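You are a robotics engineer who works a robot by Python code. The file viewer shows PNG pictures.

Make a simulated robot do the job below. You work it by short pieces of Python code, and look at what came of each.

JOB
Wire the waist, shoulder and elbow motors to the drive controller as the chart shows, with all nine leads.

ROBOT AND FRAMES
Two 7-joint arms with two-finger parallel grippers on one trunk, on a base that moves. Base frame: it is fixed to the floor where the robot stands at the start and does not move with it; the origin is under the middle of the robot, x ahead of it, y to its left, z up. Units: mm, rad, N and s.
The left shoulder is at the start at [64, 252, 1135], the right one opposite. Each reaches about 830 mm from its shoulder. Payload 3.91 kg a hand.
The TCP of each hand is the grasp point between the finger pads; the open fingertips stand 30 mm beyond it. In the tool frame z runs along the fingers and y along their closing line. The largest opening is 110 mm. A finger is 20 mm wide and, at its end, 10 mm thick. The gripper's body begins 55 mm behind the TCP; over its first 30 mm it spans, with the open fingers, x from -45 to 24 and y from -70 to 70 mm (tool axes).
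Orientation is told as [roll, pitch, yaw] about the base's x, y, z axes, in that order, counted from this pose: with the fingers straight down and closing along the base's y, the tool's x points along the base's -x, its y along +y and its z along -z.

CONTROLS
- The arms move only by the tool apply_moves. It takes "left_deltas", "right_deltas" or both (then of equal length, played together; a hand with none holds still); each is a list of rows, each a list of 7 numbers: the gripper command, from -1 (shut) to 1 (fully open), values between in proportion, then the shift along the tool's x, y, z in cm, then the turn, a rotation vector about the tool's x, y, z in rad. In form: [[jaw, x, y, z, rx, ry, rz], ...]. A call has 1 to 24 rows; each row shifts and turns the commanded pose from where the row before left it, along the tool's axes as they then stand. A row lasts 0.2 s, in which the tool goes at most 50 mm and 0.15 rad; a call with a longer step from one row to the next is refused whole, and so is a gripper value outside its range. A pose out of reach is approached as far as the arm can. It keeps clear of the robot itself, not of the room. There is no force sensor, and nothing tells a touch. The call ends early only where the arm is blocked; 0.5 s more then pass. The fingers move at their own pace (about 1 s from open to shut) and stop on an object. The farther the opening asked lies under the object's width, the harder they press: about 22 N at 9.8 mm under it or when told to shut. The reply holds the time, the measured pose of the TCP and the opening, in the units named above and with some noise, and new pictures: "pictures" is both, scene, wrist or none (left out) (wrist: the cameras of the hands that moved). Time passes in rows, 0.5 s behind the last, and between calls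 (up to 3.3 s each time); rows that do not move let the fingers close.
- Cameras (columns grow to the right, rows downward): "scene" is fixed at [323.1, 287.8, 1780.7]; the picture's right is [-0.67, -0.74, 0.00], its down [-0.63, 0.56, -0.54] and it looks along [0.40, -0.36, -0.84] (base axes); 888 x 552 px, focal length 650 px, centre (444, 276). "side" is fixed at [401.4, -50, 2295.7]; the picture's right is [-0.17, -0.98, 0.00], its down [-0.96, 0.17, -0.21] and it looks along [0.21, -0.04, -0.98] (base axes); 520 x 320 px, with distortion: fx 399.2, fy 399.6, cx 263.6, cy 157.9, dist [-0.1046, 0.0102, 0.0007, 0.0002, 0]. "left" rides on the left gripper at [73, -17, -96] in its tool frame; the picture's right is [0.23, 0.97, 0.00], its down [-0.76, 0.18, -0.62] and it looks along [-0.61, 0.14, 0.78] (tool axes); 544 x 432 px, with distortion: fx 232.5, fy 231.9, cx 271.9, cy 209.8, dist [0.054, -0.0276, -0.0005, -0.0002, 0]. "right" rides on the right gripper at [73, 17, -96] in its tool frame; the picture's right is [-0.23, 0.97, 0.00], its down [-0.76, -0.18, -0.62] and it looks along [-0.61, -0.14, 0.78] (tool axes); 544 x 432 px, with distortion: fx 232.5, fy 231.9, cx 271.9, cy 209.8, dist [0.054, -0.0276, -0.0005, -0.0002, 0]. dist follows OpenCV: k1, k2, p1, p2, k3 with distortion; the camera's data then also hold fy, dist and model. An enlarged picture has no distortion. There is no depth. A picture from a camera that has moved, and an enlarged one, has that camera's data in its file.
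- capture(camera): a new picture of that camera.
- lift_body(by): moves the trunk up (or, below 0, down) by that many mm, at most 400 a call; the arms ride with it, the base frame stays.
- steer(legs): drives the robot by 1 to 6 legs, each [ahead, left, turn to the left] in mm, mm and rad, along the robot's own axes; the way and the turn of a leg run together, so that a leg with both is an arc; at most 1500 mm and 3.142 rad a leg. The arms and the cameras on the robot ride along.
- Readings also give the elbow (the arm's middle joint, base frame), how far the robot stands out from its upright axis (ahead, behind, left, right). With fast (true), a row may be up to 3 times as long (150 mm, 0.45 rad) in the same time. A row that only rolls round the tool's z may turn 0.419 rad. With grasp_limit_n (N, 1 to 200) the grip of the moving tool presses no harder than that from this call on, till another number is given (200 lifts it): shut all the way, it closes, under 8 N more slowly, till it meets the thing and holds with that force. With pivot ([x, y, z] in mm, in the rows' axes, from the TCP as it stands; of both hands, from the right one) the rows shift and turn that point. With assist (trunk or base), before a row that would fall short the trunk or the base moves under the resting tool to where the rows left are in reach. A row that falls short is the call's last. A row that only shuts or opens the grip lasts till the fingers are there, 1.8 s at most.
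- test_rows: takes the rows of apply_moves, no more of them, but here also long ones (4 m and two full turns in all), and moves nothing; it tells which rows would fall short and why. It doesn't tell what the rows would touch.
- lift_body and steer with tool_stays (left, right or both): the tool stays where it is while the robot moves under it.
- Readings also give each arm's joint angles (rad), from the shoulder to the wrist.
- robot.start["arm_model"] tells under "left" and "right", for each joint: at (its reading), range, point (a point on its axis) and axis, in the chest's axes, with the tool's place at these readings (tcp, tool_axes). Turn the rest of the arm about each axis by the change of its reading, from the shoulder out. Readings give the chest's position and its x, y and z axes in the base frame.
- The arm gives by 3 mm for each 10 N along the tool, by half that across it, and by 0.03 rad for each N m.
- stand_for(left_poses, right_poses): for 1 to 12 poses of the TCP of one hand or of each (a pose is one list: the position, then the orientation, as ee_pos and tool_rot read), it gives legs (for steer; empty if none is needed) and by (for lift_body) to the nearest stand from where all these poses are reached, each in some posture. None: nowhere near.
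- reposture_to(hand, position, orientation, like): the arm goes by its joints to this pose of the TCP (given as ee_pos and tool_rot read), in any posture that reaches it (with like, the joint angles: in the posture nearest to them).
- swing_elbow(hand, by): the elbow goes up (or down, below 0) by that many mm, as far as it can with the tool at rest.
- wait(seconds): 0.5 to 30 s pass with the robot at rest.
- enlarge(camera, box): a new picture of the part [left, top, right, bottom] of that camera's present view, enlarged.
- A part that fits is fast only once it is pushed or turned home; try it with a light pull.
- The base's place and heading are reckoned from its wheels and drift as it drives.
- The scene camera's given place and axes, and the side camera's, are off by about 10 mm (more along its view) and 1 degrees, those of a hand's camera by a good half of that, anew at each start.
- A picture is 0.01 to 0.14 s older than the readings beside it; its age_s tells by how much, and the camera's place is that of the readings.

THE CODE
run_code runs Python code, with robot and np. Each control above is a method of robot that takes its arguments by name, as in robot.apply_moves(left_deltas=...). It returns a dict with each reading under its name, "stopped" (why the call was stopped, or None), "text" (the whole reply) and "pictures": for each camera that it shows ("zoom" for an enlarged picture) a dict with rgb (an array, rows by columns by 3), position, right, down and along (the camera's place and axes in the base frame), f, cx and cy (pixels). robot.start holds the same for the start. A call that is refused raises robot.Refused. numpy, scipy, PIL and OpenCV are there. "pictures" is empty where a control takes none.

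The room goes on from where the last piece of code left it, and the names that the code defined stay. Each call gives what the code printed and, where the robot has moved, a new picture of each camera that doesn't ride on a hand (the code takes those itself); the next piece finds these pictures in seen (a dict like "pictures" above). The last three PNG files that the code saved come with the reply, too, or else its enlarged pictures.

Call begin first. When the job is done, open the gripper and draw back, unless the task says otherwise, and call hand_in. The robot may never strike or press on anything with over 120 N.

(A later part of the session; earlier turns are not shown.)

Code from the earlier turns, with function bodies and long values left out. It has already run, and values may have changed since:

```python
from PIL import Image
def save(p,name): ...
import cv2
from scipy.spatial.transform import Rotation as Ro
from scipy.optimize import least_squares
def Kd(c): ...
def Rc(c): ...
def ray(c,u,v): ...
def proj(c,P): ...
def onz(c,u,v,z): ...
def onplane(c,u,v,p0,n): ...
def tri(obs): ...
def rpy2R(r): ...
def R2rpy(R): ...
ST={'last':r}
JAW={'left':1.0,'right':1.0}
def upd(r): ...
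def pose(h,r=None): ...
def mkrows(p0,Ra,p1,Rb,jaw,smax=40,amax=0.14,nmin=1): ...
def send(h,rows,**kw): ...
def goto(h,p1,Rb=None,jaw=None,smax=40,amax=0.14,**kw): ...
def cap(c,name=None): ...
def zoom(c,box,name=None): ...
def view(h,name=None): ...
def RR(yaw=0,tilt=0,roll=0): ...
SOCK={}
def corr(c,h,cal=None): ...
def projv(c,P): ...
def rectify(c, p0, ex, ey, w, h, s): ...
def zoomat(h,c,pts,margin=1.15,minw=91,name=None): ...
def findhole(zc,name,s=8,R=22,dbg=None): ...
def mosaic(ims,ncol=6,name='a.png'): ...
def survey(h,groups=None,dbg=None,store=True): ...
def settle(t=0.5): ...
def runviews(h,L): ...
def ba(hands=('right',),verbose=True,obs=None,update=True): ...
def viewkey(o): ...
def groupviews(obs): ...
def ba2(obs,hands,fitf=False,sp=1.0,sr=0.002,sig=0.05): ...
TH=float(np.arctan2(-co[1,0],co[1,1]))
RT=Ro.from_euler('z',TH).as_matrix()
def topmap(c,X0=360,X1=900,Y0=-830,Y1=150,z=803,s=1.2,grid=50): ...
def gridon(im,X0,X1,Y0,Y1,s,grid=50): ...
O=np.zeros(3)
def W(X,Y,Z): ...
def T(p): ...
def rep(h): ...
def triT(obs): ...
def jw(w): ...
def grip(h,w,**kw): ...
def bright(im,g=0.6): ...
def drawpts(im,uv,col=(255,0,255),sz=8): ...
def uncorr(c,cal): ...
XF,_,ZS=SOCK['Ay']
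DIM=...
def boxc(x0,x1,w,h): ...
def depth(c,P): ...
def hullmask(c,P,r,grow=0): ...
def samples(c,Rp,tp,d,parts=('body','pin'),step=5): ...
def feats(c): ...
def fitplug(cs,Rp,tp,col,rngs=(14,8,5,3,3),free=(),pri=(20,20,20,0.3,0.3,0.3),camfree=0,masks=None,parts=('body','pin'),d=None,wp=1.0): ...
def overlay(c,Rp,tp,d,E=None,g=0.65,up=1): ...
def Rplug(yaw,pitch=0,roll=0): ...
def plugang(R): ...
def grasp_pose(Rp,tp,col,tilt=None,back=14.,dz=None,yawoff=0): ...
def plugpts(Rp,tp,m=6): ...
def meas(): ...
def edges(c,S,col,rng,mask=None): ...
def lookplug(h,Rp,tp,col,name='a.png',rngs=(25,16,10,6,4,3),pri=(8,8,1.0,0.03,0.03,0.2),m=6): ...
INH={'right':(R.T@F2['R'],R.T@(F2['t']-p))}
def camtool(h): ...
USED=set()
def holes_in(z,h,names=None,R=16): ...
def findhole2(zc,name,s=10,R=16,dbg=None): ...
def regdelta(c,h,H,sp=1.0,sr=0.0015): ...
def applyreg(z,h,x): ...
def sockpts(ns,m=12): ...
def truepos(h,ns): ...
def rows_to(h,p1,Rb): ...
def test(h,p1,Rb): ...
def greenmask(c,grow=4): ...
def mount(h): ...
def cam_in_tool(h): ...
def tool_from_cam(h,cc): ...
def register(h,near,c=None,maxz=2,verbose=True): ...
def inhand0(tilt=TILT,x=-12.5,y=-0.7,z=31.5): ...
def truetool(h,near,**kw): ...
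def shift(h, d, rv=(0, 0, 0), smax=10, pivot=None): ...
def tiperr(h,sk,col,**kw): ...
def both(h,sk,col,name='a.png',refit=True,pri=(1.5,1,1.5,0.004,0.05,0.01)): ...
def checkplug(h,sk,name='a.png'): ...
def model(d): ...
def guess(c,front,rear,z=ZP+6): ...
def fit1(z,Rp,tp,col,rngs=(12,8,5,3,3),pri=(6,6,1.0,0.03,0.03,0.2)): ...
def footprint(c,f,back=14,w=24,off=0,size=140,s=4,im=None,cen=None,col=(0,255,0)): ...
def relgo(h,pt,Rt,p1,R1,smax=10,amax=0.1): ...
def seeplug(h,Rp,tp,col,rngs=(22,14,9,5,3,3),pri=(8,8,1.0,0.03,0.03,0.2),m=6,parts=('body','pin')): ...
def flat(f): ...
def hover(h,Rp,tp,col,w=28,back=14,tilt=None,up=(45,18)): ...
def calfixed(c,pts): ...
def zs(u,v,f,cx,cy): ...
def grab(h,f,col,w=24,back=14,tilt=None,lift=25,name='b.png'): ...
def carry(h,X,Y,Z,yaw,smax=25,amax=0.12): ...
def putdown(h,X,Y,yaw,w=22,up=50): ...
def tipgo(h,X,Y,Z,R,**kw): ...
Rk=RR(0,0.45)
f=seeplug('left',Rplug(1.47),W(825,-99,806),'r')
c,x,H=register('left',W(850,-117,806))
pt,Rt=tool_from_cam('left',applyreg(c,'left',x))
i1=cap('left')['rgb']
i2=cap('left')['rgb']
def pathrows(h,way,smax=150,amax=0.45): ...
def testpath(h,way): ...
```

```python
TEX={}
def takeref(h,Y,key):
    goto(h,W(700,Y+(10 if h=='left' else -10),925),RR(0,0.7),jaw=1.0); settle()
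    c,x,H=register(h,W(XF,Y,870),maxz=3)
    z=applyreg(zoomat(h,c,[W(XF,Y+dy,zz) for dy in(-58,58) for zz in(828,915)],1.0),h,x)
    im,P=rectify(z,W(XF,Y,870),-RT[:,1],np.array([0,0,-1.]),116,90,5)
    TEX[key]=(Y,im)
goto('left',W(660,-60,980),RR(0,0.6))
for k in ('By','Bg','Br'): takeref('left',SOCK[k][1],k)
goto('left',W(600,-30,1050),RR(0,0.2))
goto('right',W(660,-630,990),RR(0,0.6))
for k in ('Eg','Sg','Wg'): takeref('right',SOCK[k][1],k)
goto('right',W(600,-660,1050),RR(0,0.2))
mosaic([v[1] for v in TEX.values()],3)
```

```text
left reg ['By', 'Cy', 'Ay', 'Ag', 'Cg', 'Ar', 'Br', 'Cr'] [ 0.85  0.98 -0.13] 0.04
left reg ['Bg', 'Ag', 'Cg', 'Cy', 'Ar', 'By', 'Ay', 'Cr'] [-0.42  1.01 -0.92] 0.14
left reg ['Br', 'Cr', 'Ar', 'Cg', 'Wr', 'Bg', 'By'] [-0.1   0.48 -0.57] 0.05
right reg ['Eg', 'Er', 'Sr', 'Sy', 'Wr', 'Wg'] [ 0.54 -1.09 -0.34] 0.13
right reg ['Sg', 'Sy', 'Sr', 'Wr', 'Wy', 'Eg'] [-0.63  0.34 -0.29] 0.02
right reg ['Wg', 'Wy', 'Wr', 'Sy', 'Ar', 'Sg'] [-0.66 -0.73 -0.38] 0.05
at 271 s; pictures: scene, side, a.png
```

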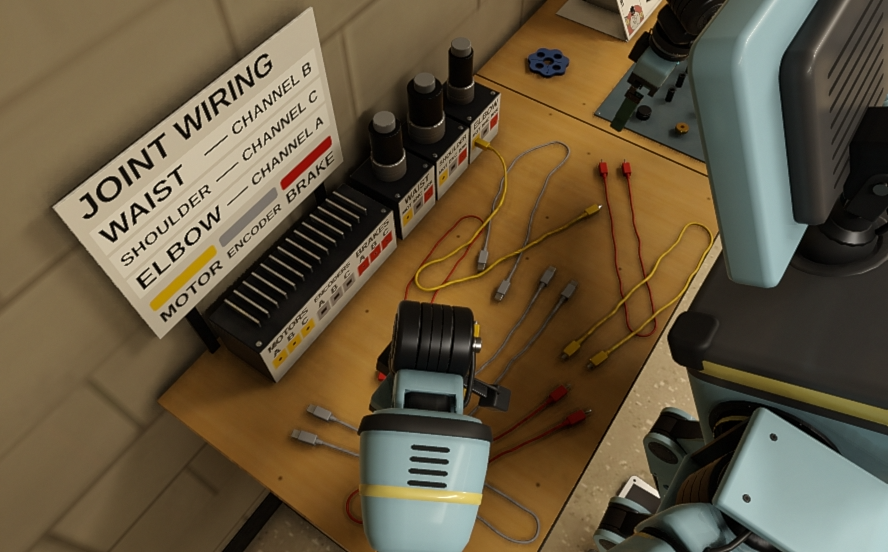

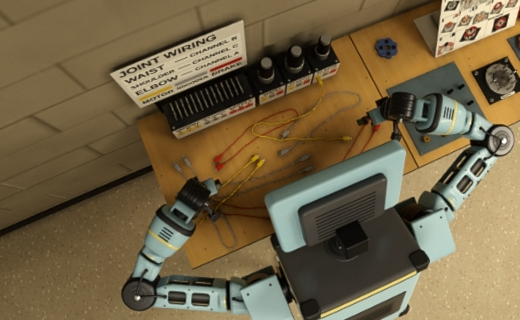

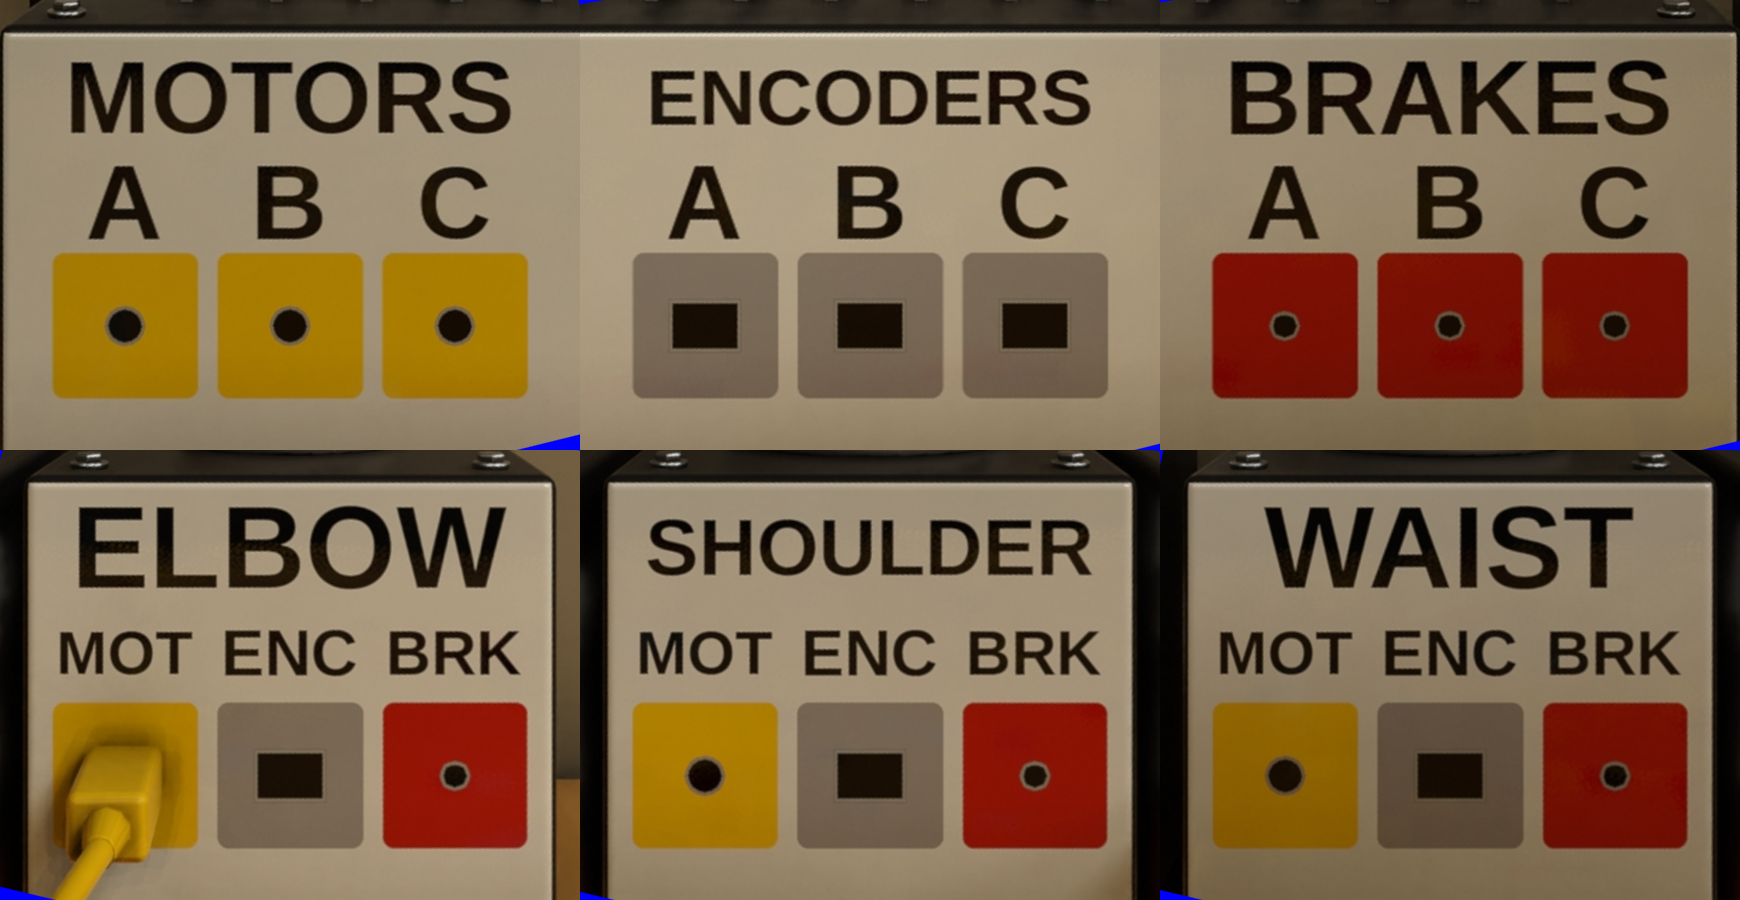

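```python
LET={}
def gray(im): return cv2.GaussianBlur(im[...,:2].astype(np.float32).mean(2),(0,0),1.3)
for key,(Y,im) in TEX.items():
    g=gray(im); m=(g<0.55*np.median(g[140:165,100:480])).astype(np.uint8); m[:45]=0;m[247:]=0;m[:,:45]=0;m[:,-45:]=0
    n,lab,st,ce=cv2.connectedComponentsWithStats(m)
    for i in range(1,n):
        x,y,w,h,a=st[i]
        if a<200: continue
        x0,y0,x1,y1=x-6,y-7,x+w+6,y+h+7
        cx,cy=(x0+x1-1)/2,(y0+y1-1)/2
        LET['%s%d'%(key,i)]=dict(P=np.array([XF,Y-(cx-(im.shape[1]-1)/2)/5,870-(cy-(im.shape[0]-1)/2)/5]),t=g[y0:y1,x0:x1].copy())
print(len(LET))
def FP(n): return SOCK[n] if n in SOCK else LET[n]['P']
def letters_in(z,h,R=5,thr=0.92):
    zc=corr(z,h); out={}; Hh,Ww=z['rgb'].shape[:2]
    for n,L in LET.items():
        P=W(*L['P'])
        if depth(zc,P)<30: continue
        th,tw=L['t'].shape
        q=projv(zc,np.array([W(*(L['P']+[0,a*tw/10,b*th/10])) for a in(-1,1) for b in(-1,1)]))
        if q.min()<2 or q[:,0].max()>Ww-2 or q[:,1].max()>Hh-2: continue
        k=int(R*5); w,hh=tw+2*k,th+2*k
        im,PP=rectify(zc,P,-RT[:,1],np.array([0,0,-1.]),(w+0.01)/5,(hh+0.01)/5,5)
        r=cv2.matchTemplate(gray(im),L['t'],cv2.TM_CCOEFF_NORMED); _,mx,_,(x,y)=cv2.minMaxLoc(r)
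        if mx<thr or x in(0,r.shape[1]-1) or y in(0,r.shape[0]-1): continue
        sub=lambda a,b,c: 0.5*(a-c)/(a-2*b+c)
        dx=x+sub(*r[y,x-1:x+2])-k; dy=y+sub(*r[y-1:y+2,x])-k
        Q=P-RT[:,1]*dx/5-np.array([0,0,1.])*dy/5
        out[n]=(projv(zc,Q)-[z['cx'],z['cy']])/z['f']
    return out
def regdelta(c,h,H,sp=1.0,sr=0.0015):
    cc=corr(c,h); R=Rc(cc); p=cc['position']; ns=list(H); P=np.array([W(*FP(n)) for n in ns]); xy=np.array([H[n] for n in ns])
    sg=np.repeat([0.05 if n in SOCK else 0.08 for n in ns],2)
    def res(x,raw=False):
        Q=(P-p-x[:3])@(Ro.from_rotvec(x[3:]).as_matrix()@R); e=((Q[:,:2]/Q[:,2:]-xy)*Q[:,2:]).ravel()
        if raw: return e
        e=e/sg; return np.r_[np.sign(e)*np.sqrt(2*1.5**2*(np.sqrt(1+(e/1.5)**2)-1)),x[:3]/sp,x[3:]/sr]
    s=least_squares(res,np.zeros(6),x_scale='jac')
    return s.x,np.percentile(np.abs(res(s.x,True)),90)
BODYV={'left':lambda u: 215+(u-80)*0.2,'right':lambda u: 318-(u-55)*0.128}
def features(h,near,c,maxz=2,R=5):
    cc=corr(c,h); cand=[]
    for n in [n for n in SOCK if n not in USED]+list(LET):
        P=W(*FP(n)); Q=(P-cc['position'])@Rc(cc)
        if Q[2]<40 or abs(Q[0]/Q[2])>1.2 or abs(Q[1]/Q[2])>1: continue
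        q=projv(cc,P)
        if 12<q[0]<532 and 8<q[1]<BODYV[h](q[0])-5: cand.append((np.linalg.norm(P-near),n,q))
    cand.sort(key=lambda a:a[0]); H={}; tried=set(); nz=0
    for d,n,q in cand:
        if n in tried: continue
        if nz>=maxz and len(H)>=4 or nz>=5: break
        grp=[m for _,m,qq in cand if abs(qq[0]-q[0])<80 and abs(qq[1]-q[1])<65 and m not in tried]
        tried|=set(grp)
        z=zoomat(h,c,[W(*(FP(m)+[0,a,b])) for m in grp for a in(-10,10) for b in(-10,10)],1.0); nz+=1
        H.update(holes_in(z,h,[m for m in grp if m in SOCK] or ['none'],R=max(14,R+9)) if any(m in SOCK for m in grp) else {}); H.update(letters_in(z,h,R))
    return H
def register(h,near,c=None,maxz=2,verbose=True,sp=1.0,sr=0.0015,R=5):
    c=c or cap(h); H=features(h,near,c,maxz,R)
    if not H: print(h,'NO FEATURES'); return c,np.zeros(6),H
    x,e=regdelta(c,h,H,sp,sr)
    if verbose or e>0.2: print(h,'reg',[n for n in H if n in SOCK],sum(n in LET for n in H),(x[:3]@RT).round(2),(x[3:]*1000).round(1),round(e,2))
    return c,x,H
def rebase(h,near,R=12):
    global O,RT,TH
    c,x,H=register(h,near,maxz=3,sp=8,sr=0.0015,R=R)
    c,x,H2=c,x,H
    cc=corr(c,h); Rr_=Rc(cc); p=cc['position']; P=np.array([FP(n) for n in H]); xy=np.array([H[n] for n in H]); m=P.mean(0); Wm=W(*m)
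    def res(y):
        Pw=(P-m)@Ro.from_euler('z',TH+y[2]).as_matrix().T+Wm+[y[0],y[1],y[3]]
        Q=(Pw-p)@(Ro.from_rotvec([y[4],y[5],0]).as_matrix()@Rr_); e=((Q[:,:2]/Q[:,2:]-xy)*Q[:,2:]).ravel()/0.08
        return np.r_[e,y[:2]/10,y[2]/0.01,y[3]/1.,y[4:]/0.0015]
    s=least_squares(res,np.zeros(6),loss='soft_l1',f_scale=2,x_scale='jac'); y=s.x
    TH+=y[2]; RT=Ro.from_euler('z',TH).as_matrix(); O=Wm+[y[0],y[1],0]-RT@m
    print('rebase',y[:2].round(1),round(y[2],4),'dz',round(y[3],1),len(H),'res',np.abs(s.fun[:-6]).mean()*0.08)
goto('right',W(700,-560,960),RR(0,0.4)); settle()
c,x,H=register('right',W(*SOCK['Sg']))
print(regdelta(c,'right',{n:H[n] for n in H if n in SOCK}),regdelta(c,'right',{n:H[n] for n in H if n in LET}))
goto('right',W(600,-660,1050),RR(0,0.2))
mosaic([bright(c['rgb'])])
```

```text
74
right reg ['Sg', 'Sy', 'Sr'] 23 [-0.23  0.53 -0.93] [-1.  -1.4 -0.9] 0.06
(array([ 0.209,  0.141, -0.641, -0.001,  0.   ,  0.   ]), np.float64(0.013486188745912515)) (array([-0.222,  0.372, -0.556, -0.001, -0.   , -0.001]), np.float64(0.05579699376924127))
at 274 s; pictures: scene, side, a.png
```

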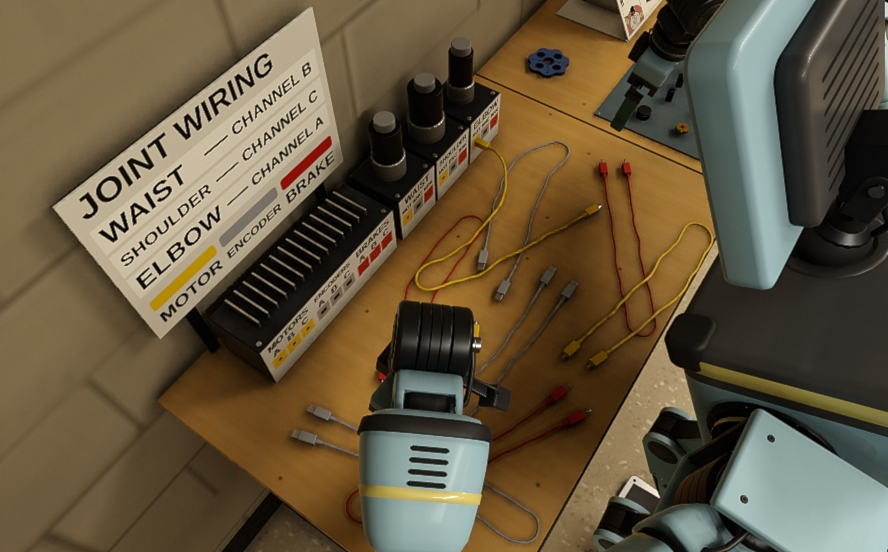

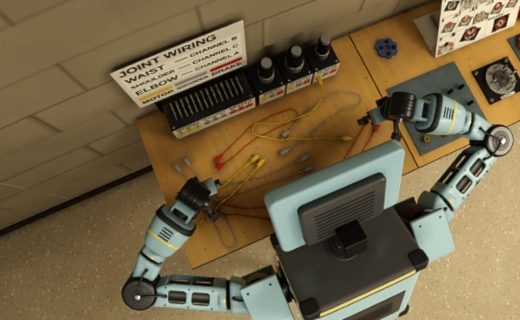

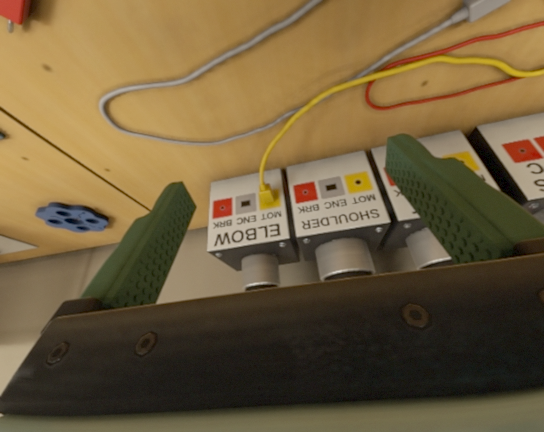

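```python
RT0,O0=RT.copy(),O.copy()
def fixedcam(z,h='scene'):
    c=corr(z,h); M=RT@RT0.T; c['position']=W(*((c['position']-O0)@RT0))
    for k in('right','down','along'): c[k]=M@c[k]
    return c
def scenemap(name='c.png',z=808):
    c=fixedcam(cap('scene')); im=gridon(bright(topmap(c,z=z),0.8),360,900,-830,150,1.2); Image.fromarray(im).save(name); return c
def baseT():
    x,y,a=ST['last']['robot x, y, heading']; return T([x,y,0])[:2],a-TH
def basego(Y,X=178,**kw):
    x,y,a=ST['last']['robot x, y, heading']; d=W(X,Y,0)[:2]-[x,y]
    ca,sa=np.cos(a),np.sin(a)
    r=upd(robot.steer(legs=[[float(ca*d[0]+sa*d[1]),float(-sa*d[0]+ca*d[1]),0.0]],**kw))
    if r['stopped']: print('STOPPED',r['stopped'])
    print('base',baseT()); return r
goto('right',W(560,-690,1080),RR(0,0.1))
basego(-570)
goto('left',W(680,-400,970),RR(0,0.5),jaw=1.0); settle(); rebase('left',W(*SOCK['Wg']))
c,x,H=register('left',W(*SOCK['Wg']))
way=[(W(600,-450,980),RR(1.5,0.3)),(W(600,-500,950),RR(3.0,0.3)),(W(607,-592,900),RR(4.4,0.3)),(W(607,-592,834),RR(4.4,0.3))]
print(testpath('left',way)); rep('right')
```

```text
base (array([ 175.438, -569.245]), -0.02369954492899784)
left reg ['Wg', 'Wy', 'Wr', 'Sy', 'Cr', 'Br'] 28 [-1.67  6.46 -1.84] [ 0.5 -3.4  5.8] 0.07
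rebase [ 3.6 -7.5] -0.0064 dz 1.5 34 res 0.03525695725658613
left reg ['Wg', 'Wr', 'Wy', 'Sy', 'Cr'] 25 [ 0.07  0.01 -1.5 ] [ 0.5 -2.2 -0. ] 0.06
every row is in reach
right T [ 560.9 -918.4 1080.9] roll,tilt,yaw [-0.     0.099  0.002] w 109.5 [2.443, 1.304, -1.546, 2.194, -1.319, 1.778, -2.241] t 280.2
at 280 s; pictures: scene, side, 762_zoom.png, 764_zoom.png, 765_zoom.png
```

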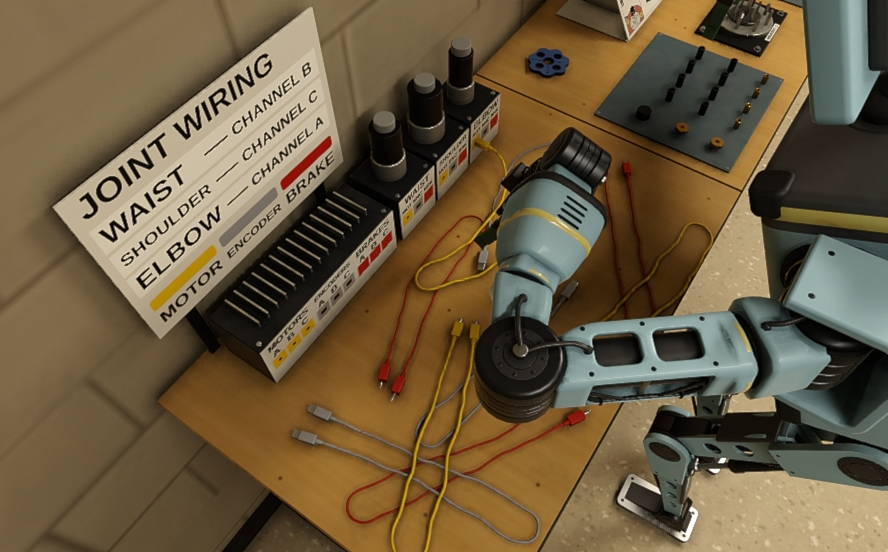

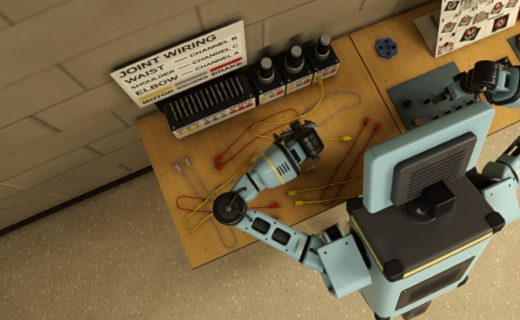

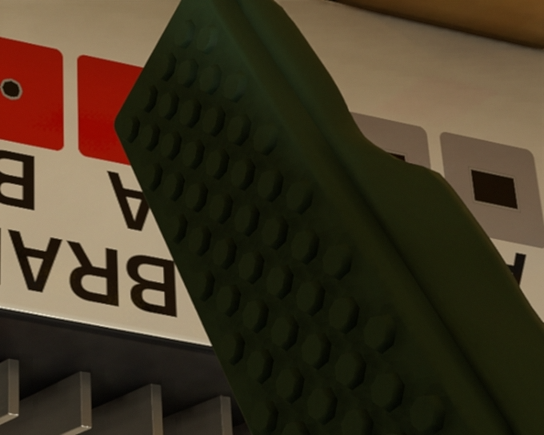

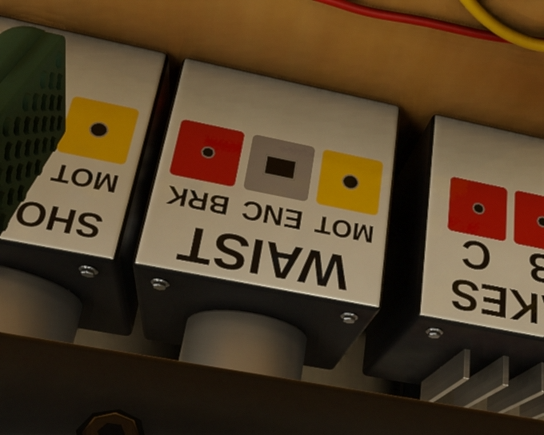

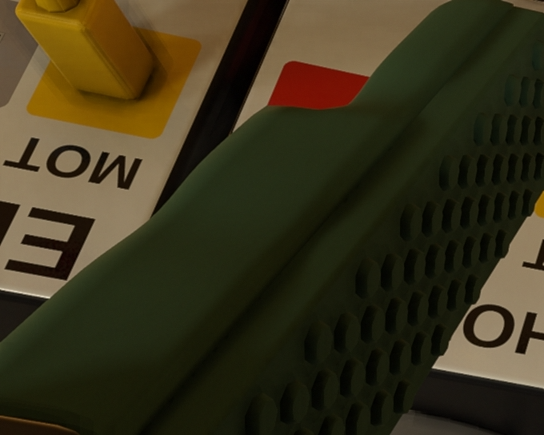

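```python
for p1,Rb in way[:3]: goto('left',p1,Rb,jaw=jw(32))
rep('left')
Rp=Rplug(-1.9); tp=W(604,-602,806)+Rp@[14,0,0]
f=hover('left',Rp,tp,'y')
```

```text
left T [ 606.7 -594.5  899.4] roll,tilt,yaw [-0.001  0.298 -1.883] w 31.8 [2.197, 0.298, -1.902, 1.815, -1.354, 0.988, 2.69] t 287.7
plug [ 597.8 -612.4  806.5] [-1.975 -0.001  0.003] 0.47 0.9 125
plug [ 597.8 -612.   806. ] [-1.966 -0.005  0.017] 0.22 0.95 117
left T [ 607.9 -593.7  852.4] roll,tilt,yaw [ 0.004  0.304 -1.972] w 30.3 [2.124, 0.274, -1.957, 1.759, -1.395, 0.935, 2.571] t 290.5
at 291 s; pictures: scene, side, a.png
```

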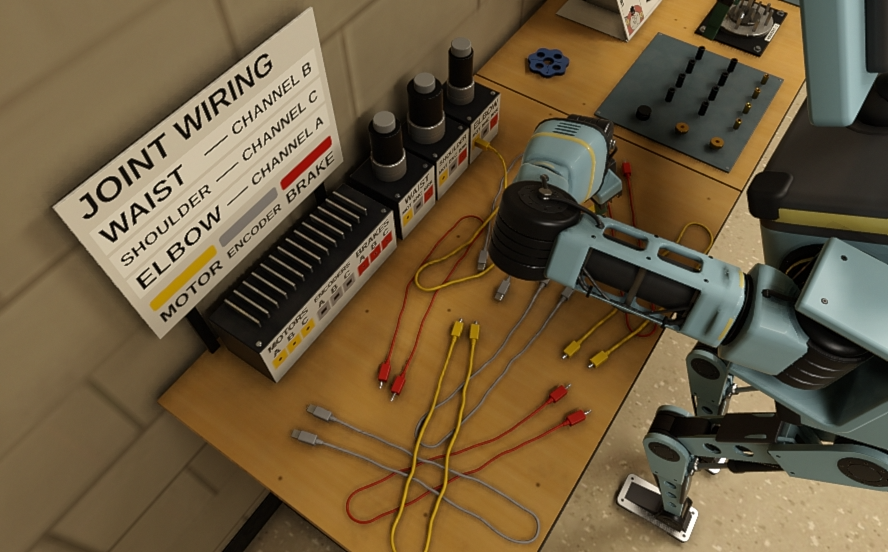

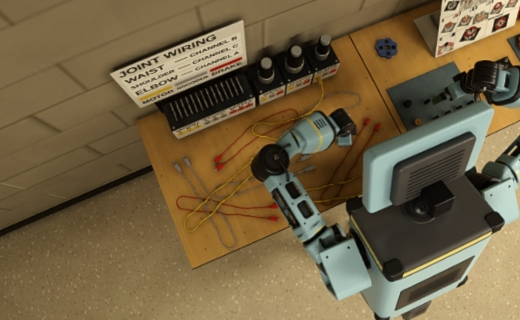

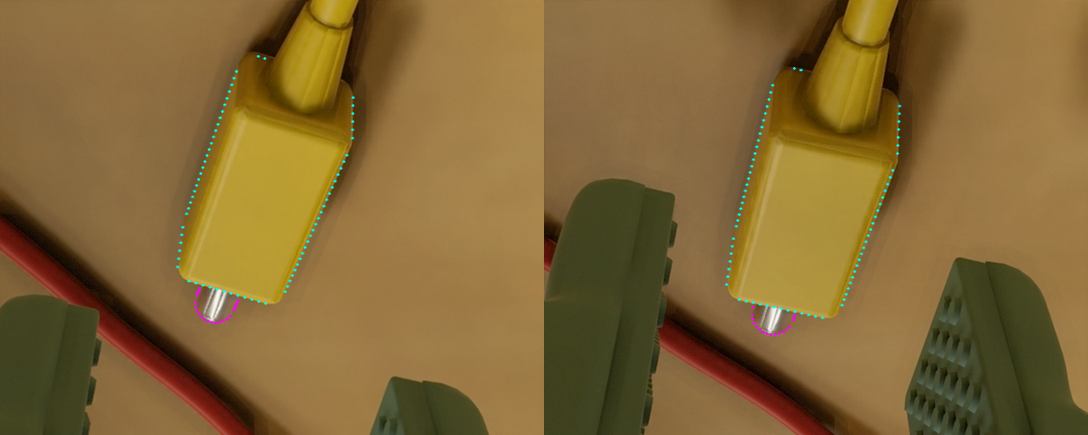

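```python
wd=grab('left',f,'y',lift=40)
if 12<wd<16:
    carry('left',600,-570,950,4.3); carry('left',590,-470,1000,3.5); carry('left',610,-370,1000,2.5); settle(); rep('left')
```

```text
left T [ 608.  -592.2  834.5] roll,tilt,yaw [ 0.003  0.303 -1.964] w 14.1 [2.094, 0.269, -1.977, 1.745, -1.424, 0.911, 2.578] t 294.1
left T [ 626.6 -382.8 1027.9] roll,tilt,yaw [-0.013  0.299  2.505] w 14.1 [2.332, 0.634, -1.719, 1.806, -1.196, 1.805, 0.543] t 301.3
at 301 s; pictures: scene, side, b.png
```

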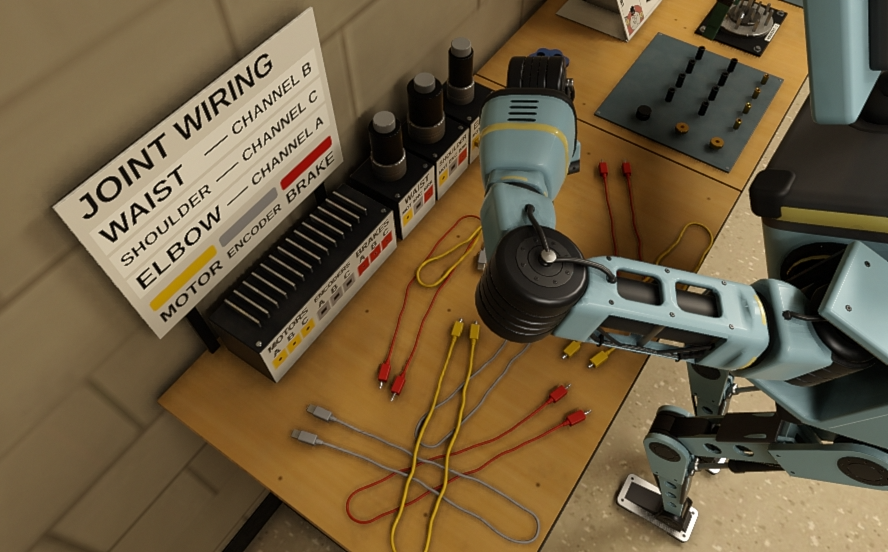

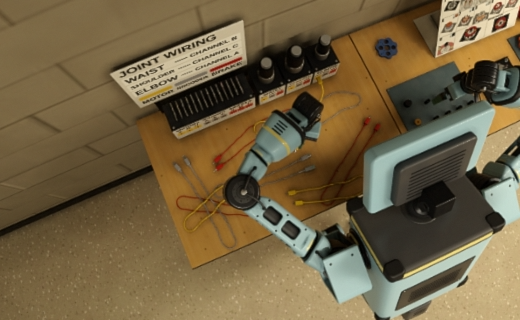

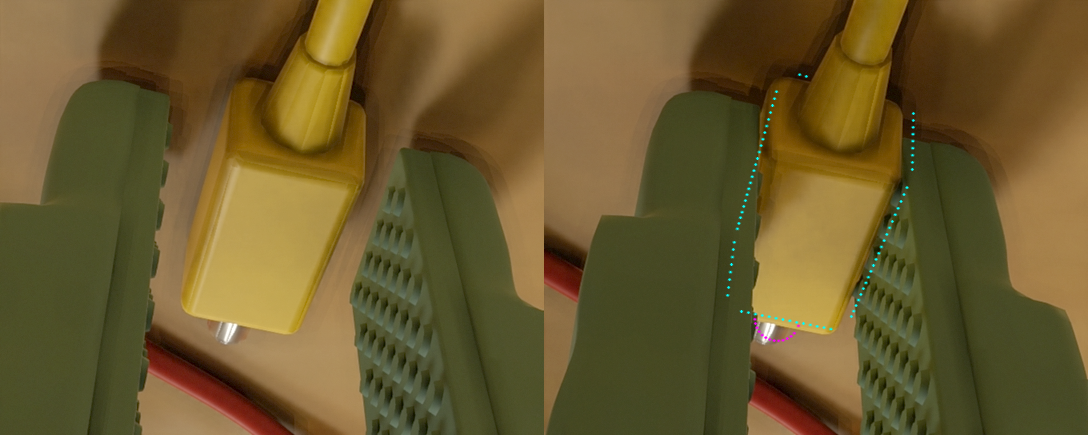

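```python
YOFF={'left':-1.1,'right':0.0}
INH['left'][1][1]=YOFF['left']
carry('left',640,-400,990,2.0)
basego(-300); rep('left')
carry('left',700,-90,950,1.0); settle(); rep('left')
cap('left','a.png');
```

```text
base (array([ 180.326, -299.319]), np.float64(-0.016314710628921036))
left T [ 650.4 -154.4 1017.2] roll,tilt,yaw [0.003 0.298 1.998] w 14.1 [2.327, 0.482, -1.763, 1.74, -1.295, 1.772, 0.098] t 305.8
left T [ 687.4 -107.4  976.8] roll,tilt,yaw [0.001 0.297 1.003] w 14.1 [2.269, 0.641, -1.803, 1.887, -1.653, 1.613, -0.897] t 308.6
at 309 s; pictures: scene, side, a.png
```

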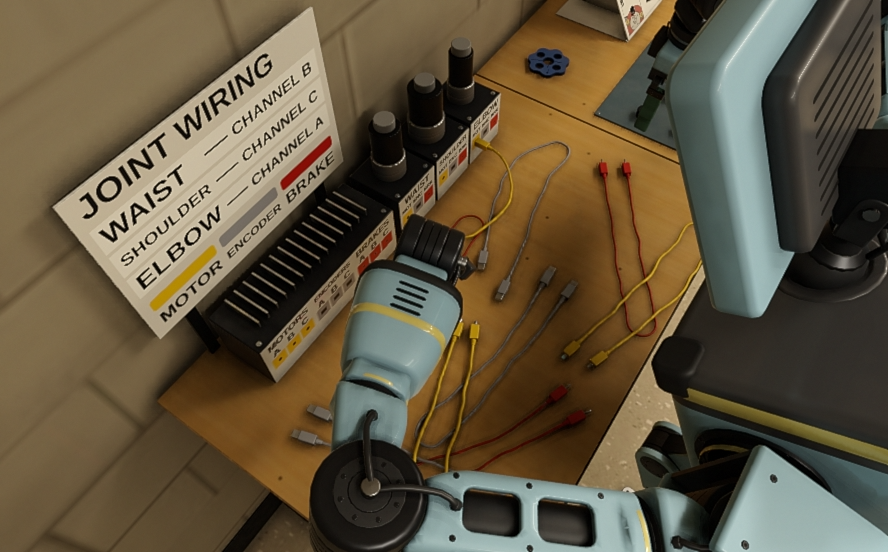

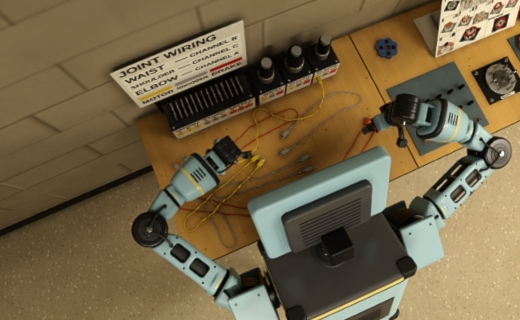

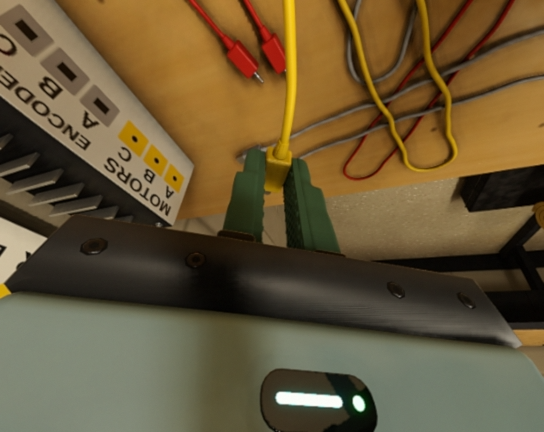

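```python
carry('left',780,-40,900,0.0); settle()
rebase('left',W(*SOCK['By']))
carry('left',800,SOCK['Ay'][1],858,0.0,smax=15); settle(); rep('left')
grip('right',0)
print(testpath('right',[(W(700,-400,1000),RR(0.5,0.4)),(W(770,-215,950),RR(1.0,0.5)),(W(770,-205,905),RR(1.0,0.5))]))
cap('left','a.png');
```

```text
left reg ['Ay', 'Cy', 'Ag', 'Bg', 'Cg', 'Ar'] 15 [-0.31 -2.5  -0.05] [-0.4 -2.7  3.7] 0.09
rebase [-0.4  1.7] -0.0041 dz -0.1 21 res 0.04220478916478178
left T [777.  -28.  885.5] roll,tilt,yaw [-0.003  0.297 -0.002] w 14.1 [2.122, 0.824, -1.885, 1.646, -1.772, 1.115, -2.238] t 313.2
every row is in reach
at 314 s; pictures: scene, side, a.png
```

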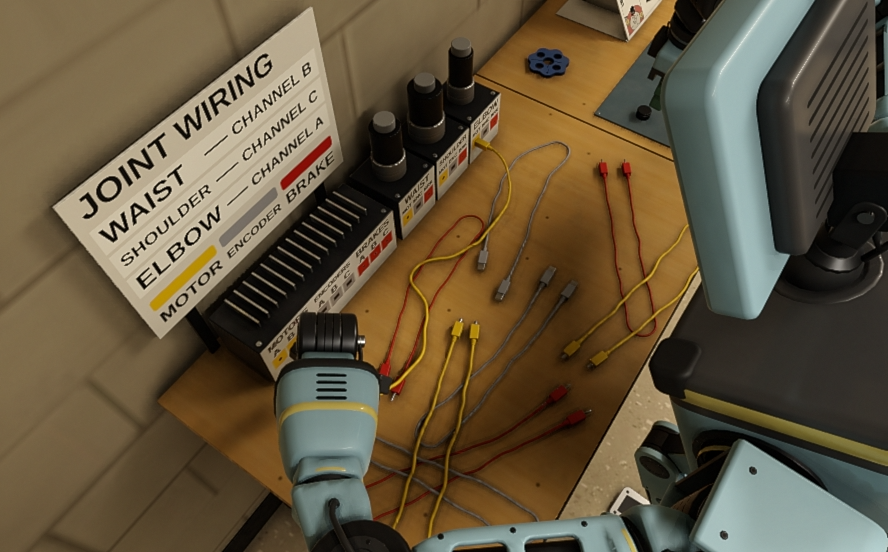

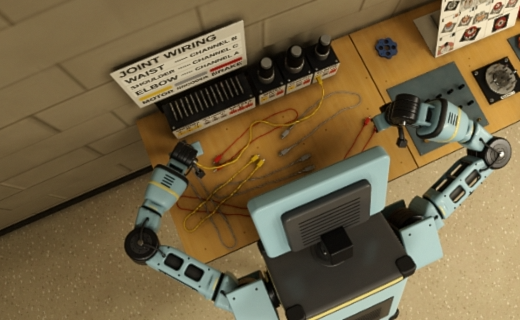

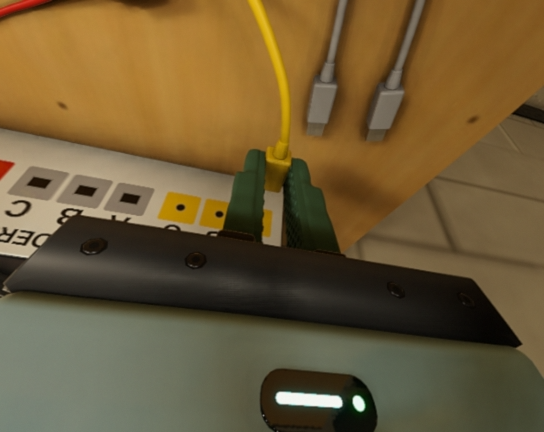

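```python
def observer(ob,sk,via=True,dY=178,X=770,Z=905,yaw=1.0,tilt=0.5):
    s=1 if ob=='left' else -1; Y=SOCK[sk][1]+s*dY
    if abs(JAW[ob]+1)>1e-6: grip(ob,0)
    goto(ob,W(X-20,Y+s*10,Z+60),RR(-s*yaw,tilt)); goto(ob,W(X,Y,Z),RR(-s*yaw,tilt),smax=25); settle(); rep(ob)
def measure(h,sk,col,name='a.png',rngs=(14,9,6,4,3)):
    ob='left' if h=='right' else 'right'
    near=W(*SOCK[sk])
    ch,xh,_=register(h,near); co,xo,_=register(ob,near)
    pt,Rt=tool_from_cam(h,applyreg(ch,h,xh)); Ri,ti=INH[h]; Rp,tp=Rt@Ri,pt+Rt@ti
    pts=plugpts(Rp,tp,5)
    zh=applyreg(zoomat(h,ch,pts,1.0),h,xh); zo=applyreg(zoomat(ob,co,pts,1.0),ob,xo)
    f=fitplug([zh,zo],Rp,tp,col,rngs=rngs,pri=(3,1.5,3,0.006,0.1,0.015),masks=[greenmask(zh),greenmask(zo)])
    new=(Rt.T@f['R'],Rt.T@(f['t']-pt))
    print('in hand',ti.round(2),'->',new[1].round(2),'turn',Ro.from_matrix(Ri.T@new[0]).as_rotvec(),round(f['med'],2),round(f['inl'],2),[len(e) for e in f['E']])
    mosaic([overlay(c,f['R'],f['t'],f['d']) for c in f['cs']],2,name)
    return new
goto('right',W(700,-400,1000),RR(0.5,0.4)); observer('right','Ay')
new=measure('left','Ay','y')
```

```text
right T [ 772.  -204.   904.2] roll,tilt,yaw [0.004 0.503 1.003] w 0.0 [1.955, 0.065, -1.616, 1.237, -1.73, 0.995, -2.951] t 319.6
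left reg ['By', 'Cy', 'Ag', 'Bg'] 0 [ 0.23 -0.81  1.09] [-1.4 -0.8  0. ] 0.03
right reg ['Bg', 'Cg'] 7 [-0.17 -0.4  -0.03] [-1.5 -1.9 -0.9] 0.06
in hand [-13.79  -1.1   32.78] -> [-14.62  -0.82  33.21] turn [-0.001 -0.006  0.006] 0.87 0.73 [44, 52]
at 320 s; pictures: scene, side, a.png
```

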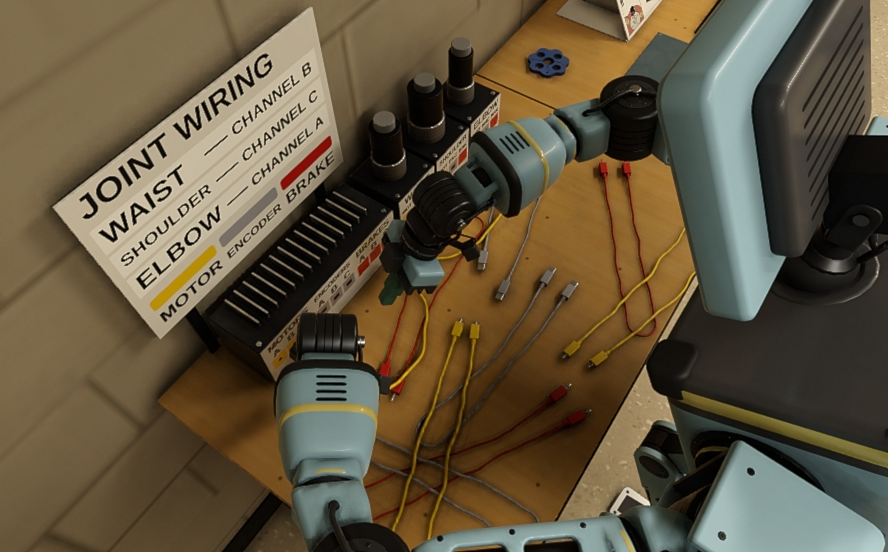

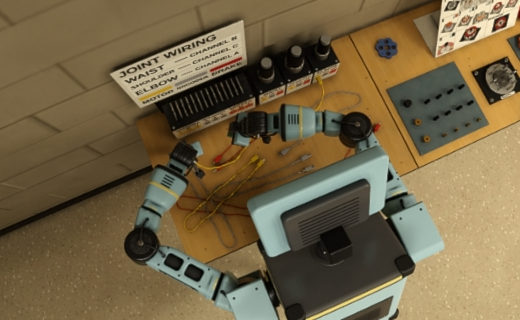

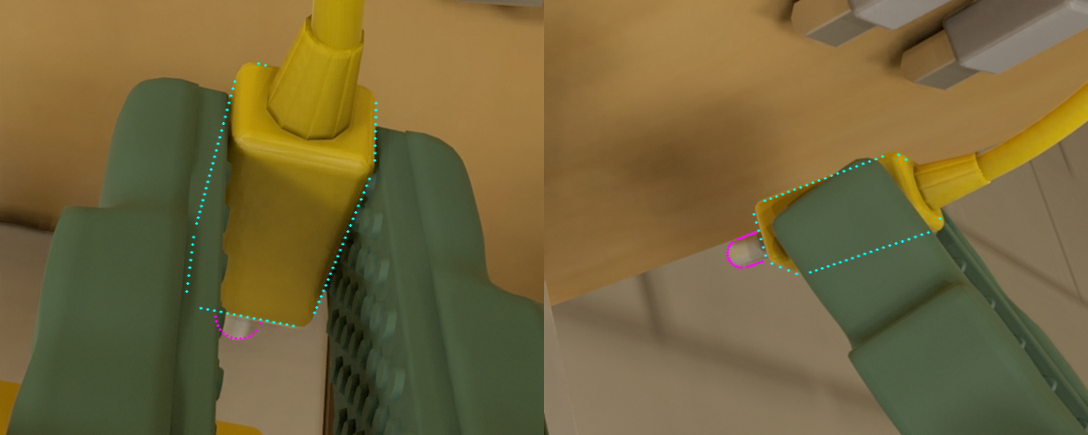

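```python
INH['left']=new
CMD={}
def approach(h,sk,col,above=0,name='a.png',stops=(-8,-5,-2.5),show=True):
    tip,rv,_=tiperr(h,sk,col,verbose=False); print('start',tip.round(2),rv)
    if above:
        shift(h,np.array([-12,0,above])-tip,-rv,pivot=INH[h][1],smax=12); settle(); tip,rv,_=tiperr(h,sk,col,verbose=False); print('above',tip.round(2),rv)
    shift(h,np.array([-12,0,0])-tip,-rv,pivot=INH[h][1],smax=10); settle()
    cx=-12.; hist=[]
    for k,xs in enumerate(stops):
        tip,rv,_=tiperr(h,sk,col,verbose=False); print(cx,tip.round(2),rv)
        g=1/(k+1); d=-g*(tip-[cx,0,0]); d[0]+=xs-cx; cx=xs
        shift(h,d,-g*rv*(0.7 if np.abs(rv).max()>0.006 else 0),pivot=INH[h][1],smax=4); settle()
    CMD[h]=cx
    if show: return both(h,sk,col,name)[1]
    tip,rv,_=tiperr(h,sk,col,verbose=False); print(cx,tip.round(2),rv); return tip
def pushto(h,sk,col,x,lat=(0,0),smax=1.5):
    r=shift(h,[x-CMD[h],lat[0],lat[1]],smax=smax); CMD[h]=x; settle()
    tip,rv,_=tiperr(h,sk,col,verbose=False); print('cmd %.1f'%x,tip.round(2),rv,ST['last'][h+'_width']); return tip
tip=approach('left','Ay','y')
```

```text
start [-53.22   0.17   8.37] [-0.005 -0.002  0.002]
-12.0 [-11.17   0.45   0.04] [ 0.001 -0.004 -0.003]
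-8 [-8.26 -0.19 -0.1 ] [ 0.    -0.001 -0.003]
-5 [-4.74 -0.3  -0.18] [-0.001 -0.002 -0.004]
left reg ['By', 'Cy', 'Ag'] 2 [ 0.38  0.   -1.34] [-0.1 -0.3  0.2] 0.06
right reg ['Bg', 'Cg'] 7 [-0.31 -0.36  0.05] [-1.6 -1.9 -0.8] 0.06
by holder: tip [-2.53 -0.07 -0.22] [ 0.001 -0.002 -0.002]
by fit:    tip [-2.51 -0.03  0.12] [ 0.001 -0.001 -0.002] 0.48 0.88
at 324 s; pictures: scene, side, a.png
```

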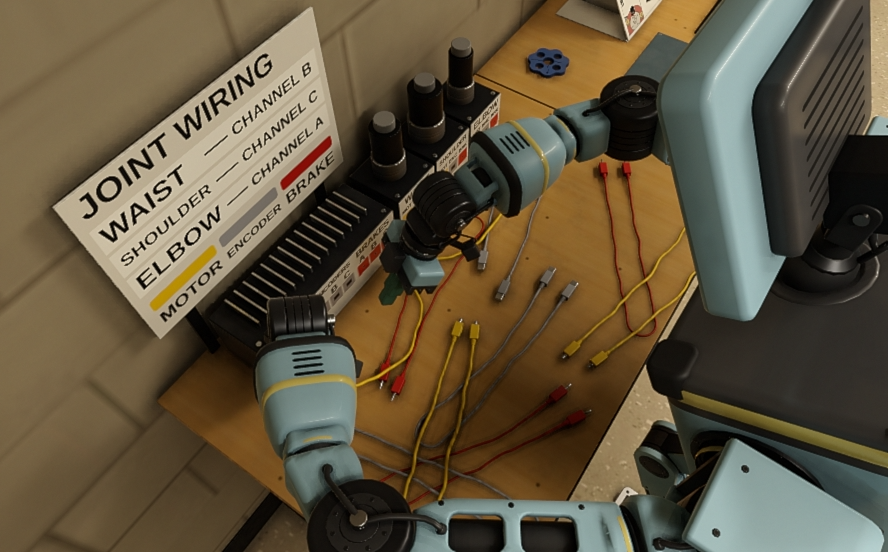

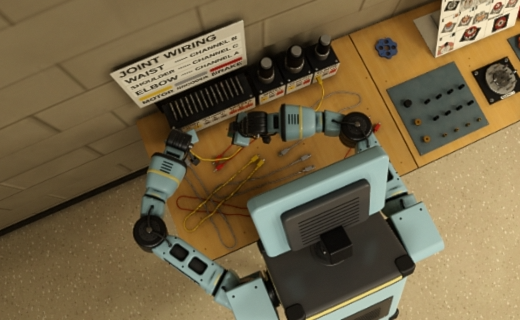

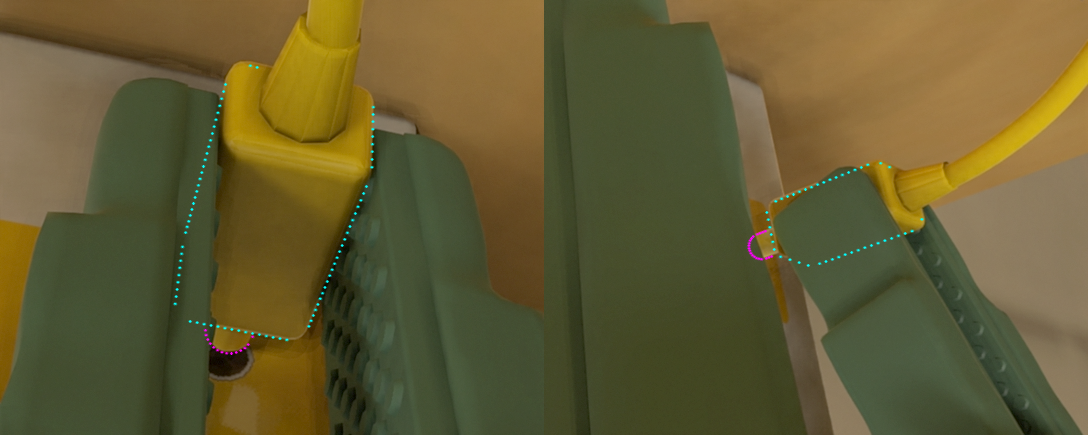

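```python
def inhand_shift(h,ref):
    # image shift of the plug in the hand camera against an earlier picture (mm)
    z=handpic(h); a=gray(np.asarray(ref['rgb']));b=gray(np.asarray(z['rgb']))
    Ri,ti=INH[h]; pt,Rt=tool_from_cam(h,corr(ref,h)); q=projv(corr(ref,h),pt+Rt@(ti+Ri@[-26,0,4])).astype(int)
    t=a[q[1]-45:q[1]+35,q[0]-55:q[0]+55]; r=cv2.matchTemplate(b[q[1]-85:q[1]+75,q[0]-95:q[0]+95],t,cv2.TM_CCOEFF_NORMED)
    _,mx,_,(x,y)=cv2.minMaxLoc(r); return (np.array([x-40,y-40])/11.5).round(2),round(mx,2)
def handpic(h):
    return zoom(h,[226,130,326,209.4] if h=='left' else [232,130,332,209.4])
def seat(h,sk,col,over=3.7):
    lp=DIM[col]['lp']; ref=handpic(h)
    tip=pushto(h,sk,col,4.0)
    print('slip',inhand_shift(h,ref))
    if tip[0]<1.3:
        print('NOT ENTERED'); pushto(h,sk,col,-2.5); return False
    tip=pushto(h,sk,col,lp)
    if tip[0]<lp-4.5: print('STUCK'); return False
    tip=pushto(h,sk,col,lp+over); d1=tip[0]; print('slip',inhand_shift(h,ref))
    tip=pushto(h,sk,col,lp+over+1.2); d2=tip[0]
    if d2<lp-0.45 or d2-d1>0.35: print('NOT SURE HOME'); return False
    tip=pushto(h,sk,col,lp-1.8); print('slip',inhand_shift(h,ref))
    ok=tip[0]>d2-0.45
    if not ok: print('CAME BACK ON PULL'); return False
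    pushto(h,sk,col,lp+0.7); return True
def release(h,sk):
    grip(h,19.5); settle()
    shift(h,[-8,0,28],smax=10); shift(h,[-30,0,30],smax=20); settle(); USED.add(sk)
if seat('left','Ay','y'):
    release('left','Ay'); checkplug('left','Ay')
```

```text
cmd 4.0 [ 2.45  0.05 -0.3 ] [ 0.001  0.002 -0.002] 14.1
slip (array([0., 0.]), 1.0)
cmd 9.4 [ 5.07  0.04 -0.32] [ 0.003  0.009 -0.003] 14.1
cmd 13.1 [ 9.08  0.02 -0.37] [ 0.002  0.009 -0.002] 14.1
slip (array([0., 0.]), 0.99)
cmd 14.3 [ 9.85  0.01 -0.44] [ 0.002  0.009 -0.002] 14.1
NOT SURE HOME
at 330 s; pictures: scene, side, 872_zoom.png, 876_zoom.png, 877_zoom.png
```

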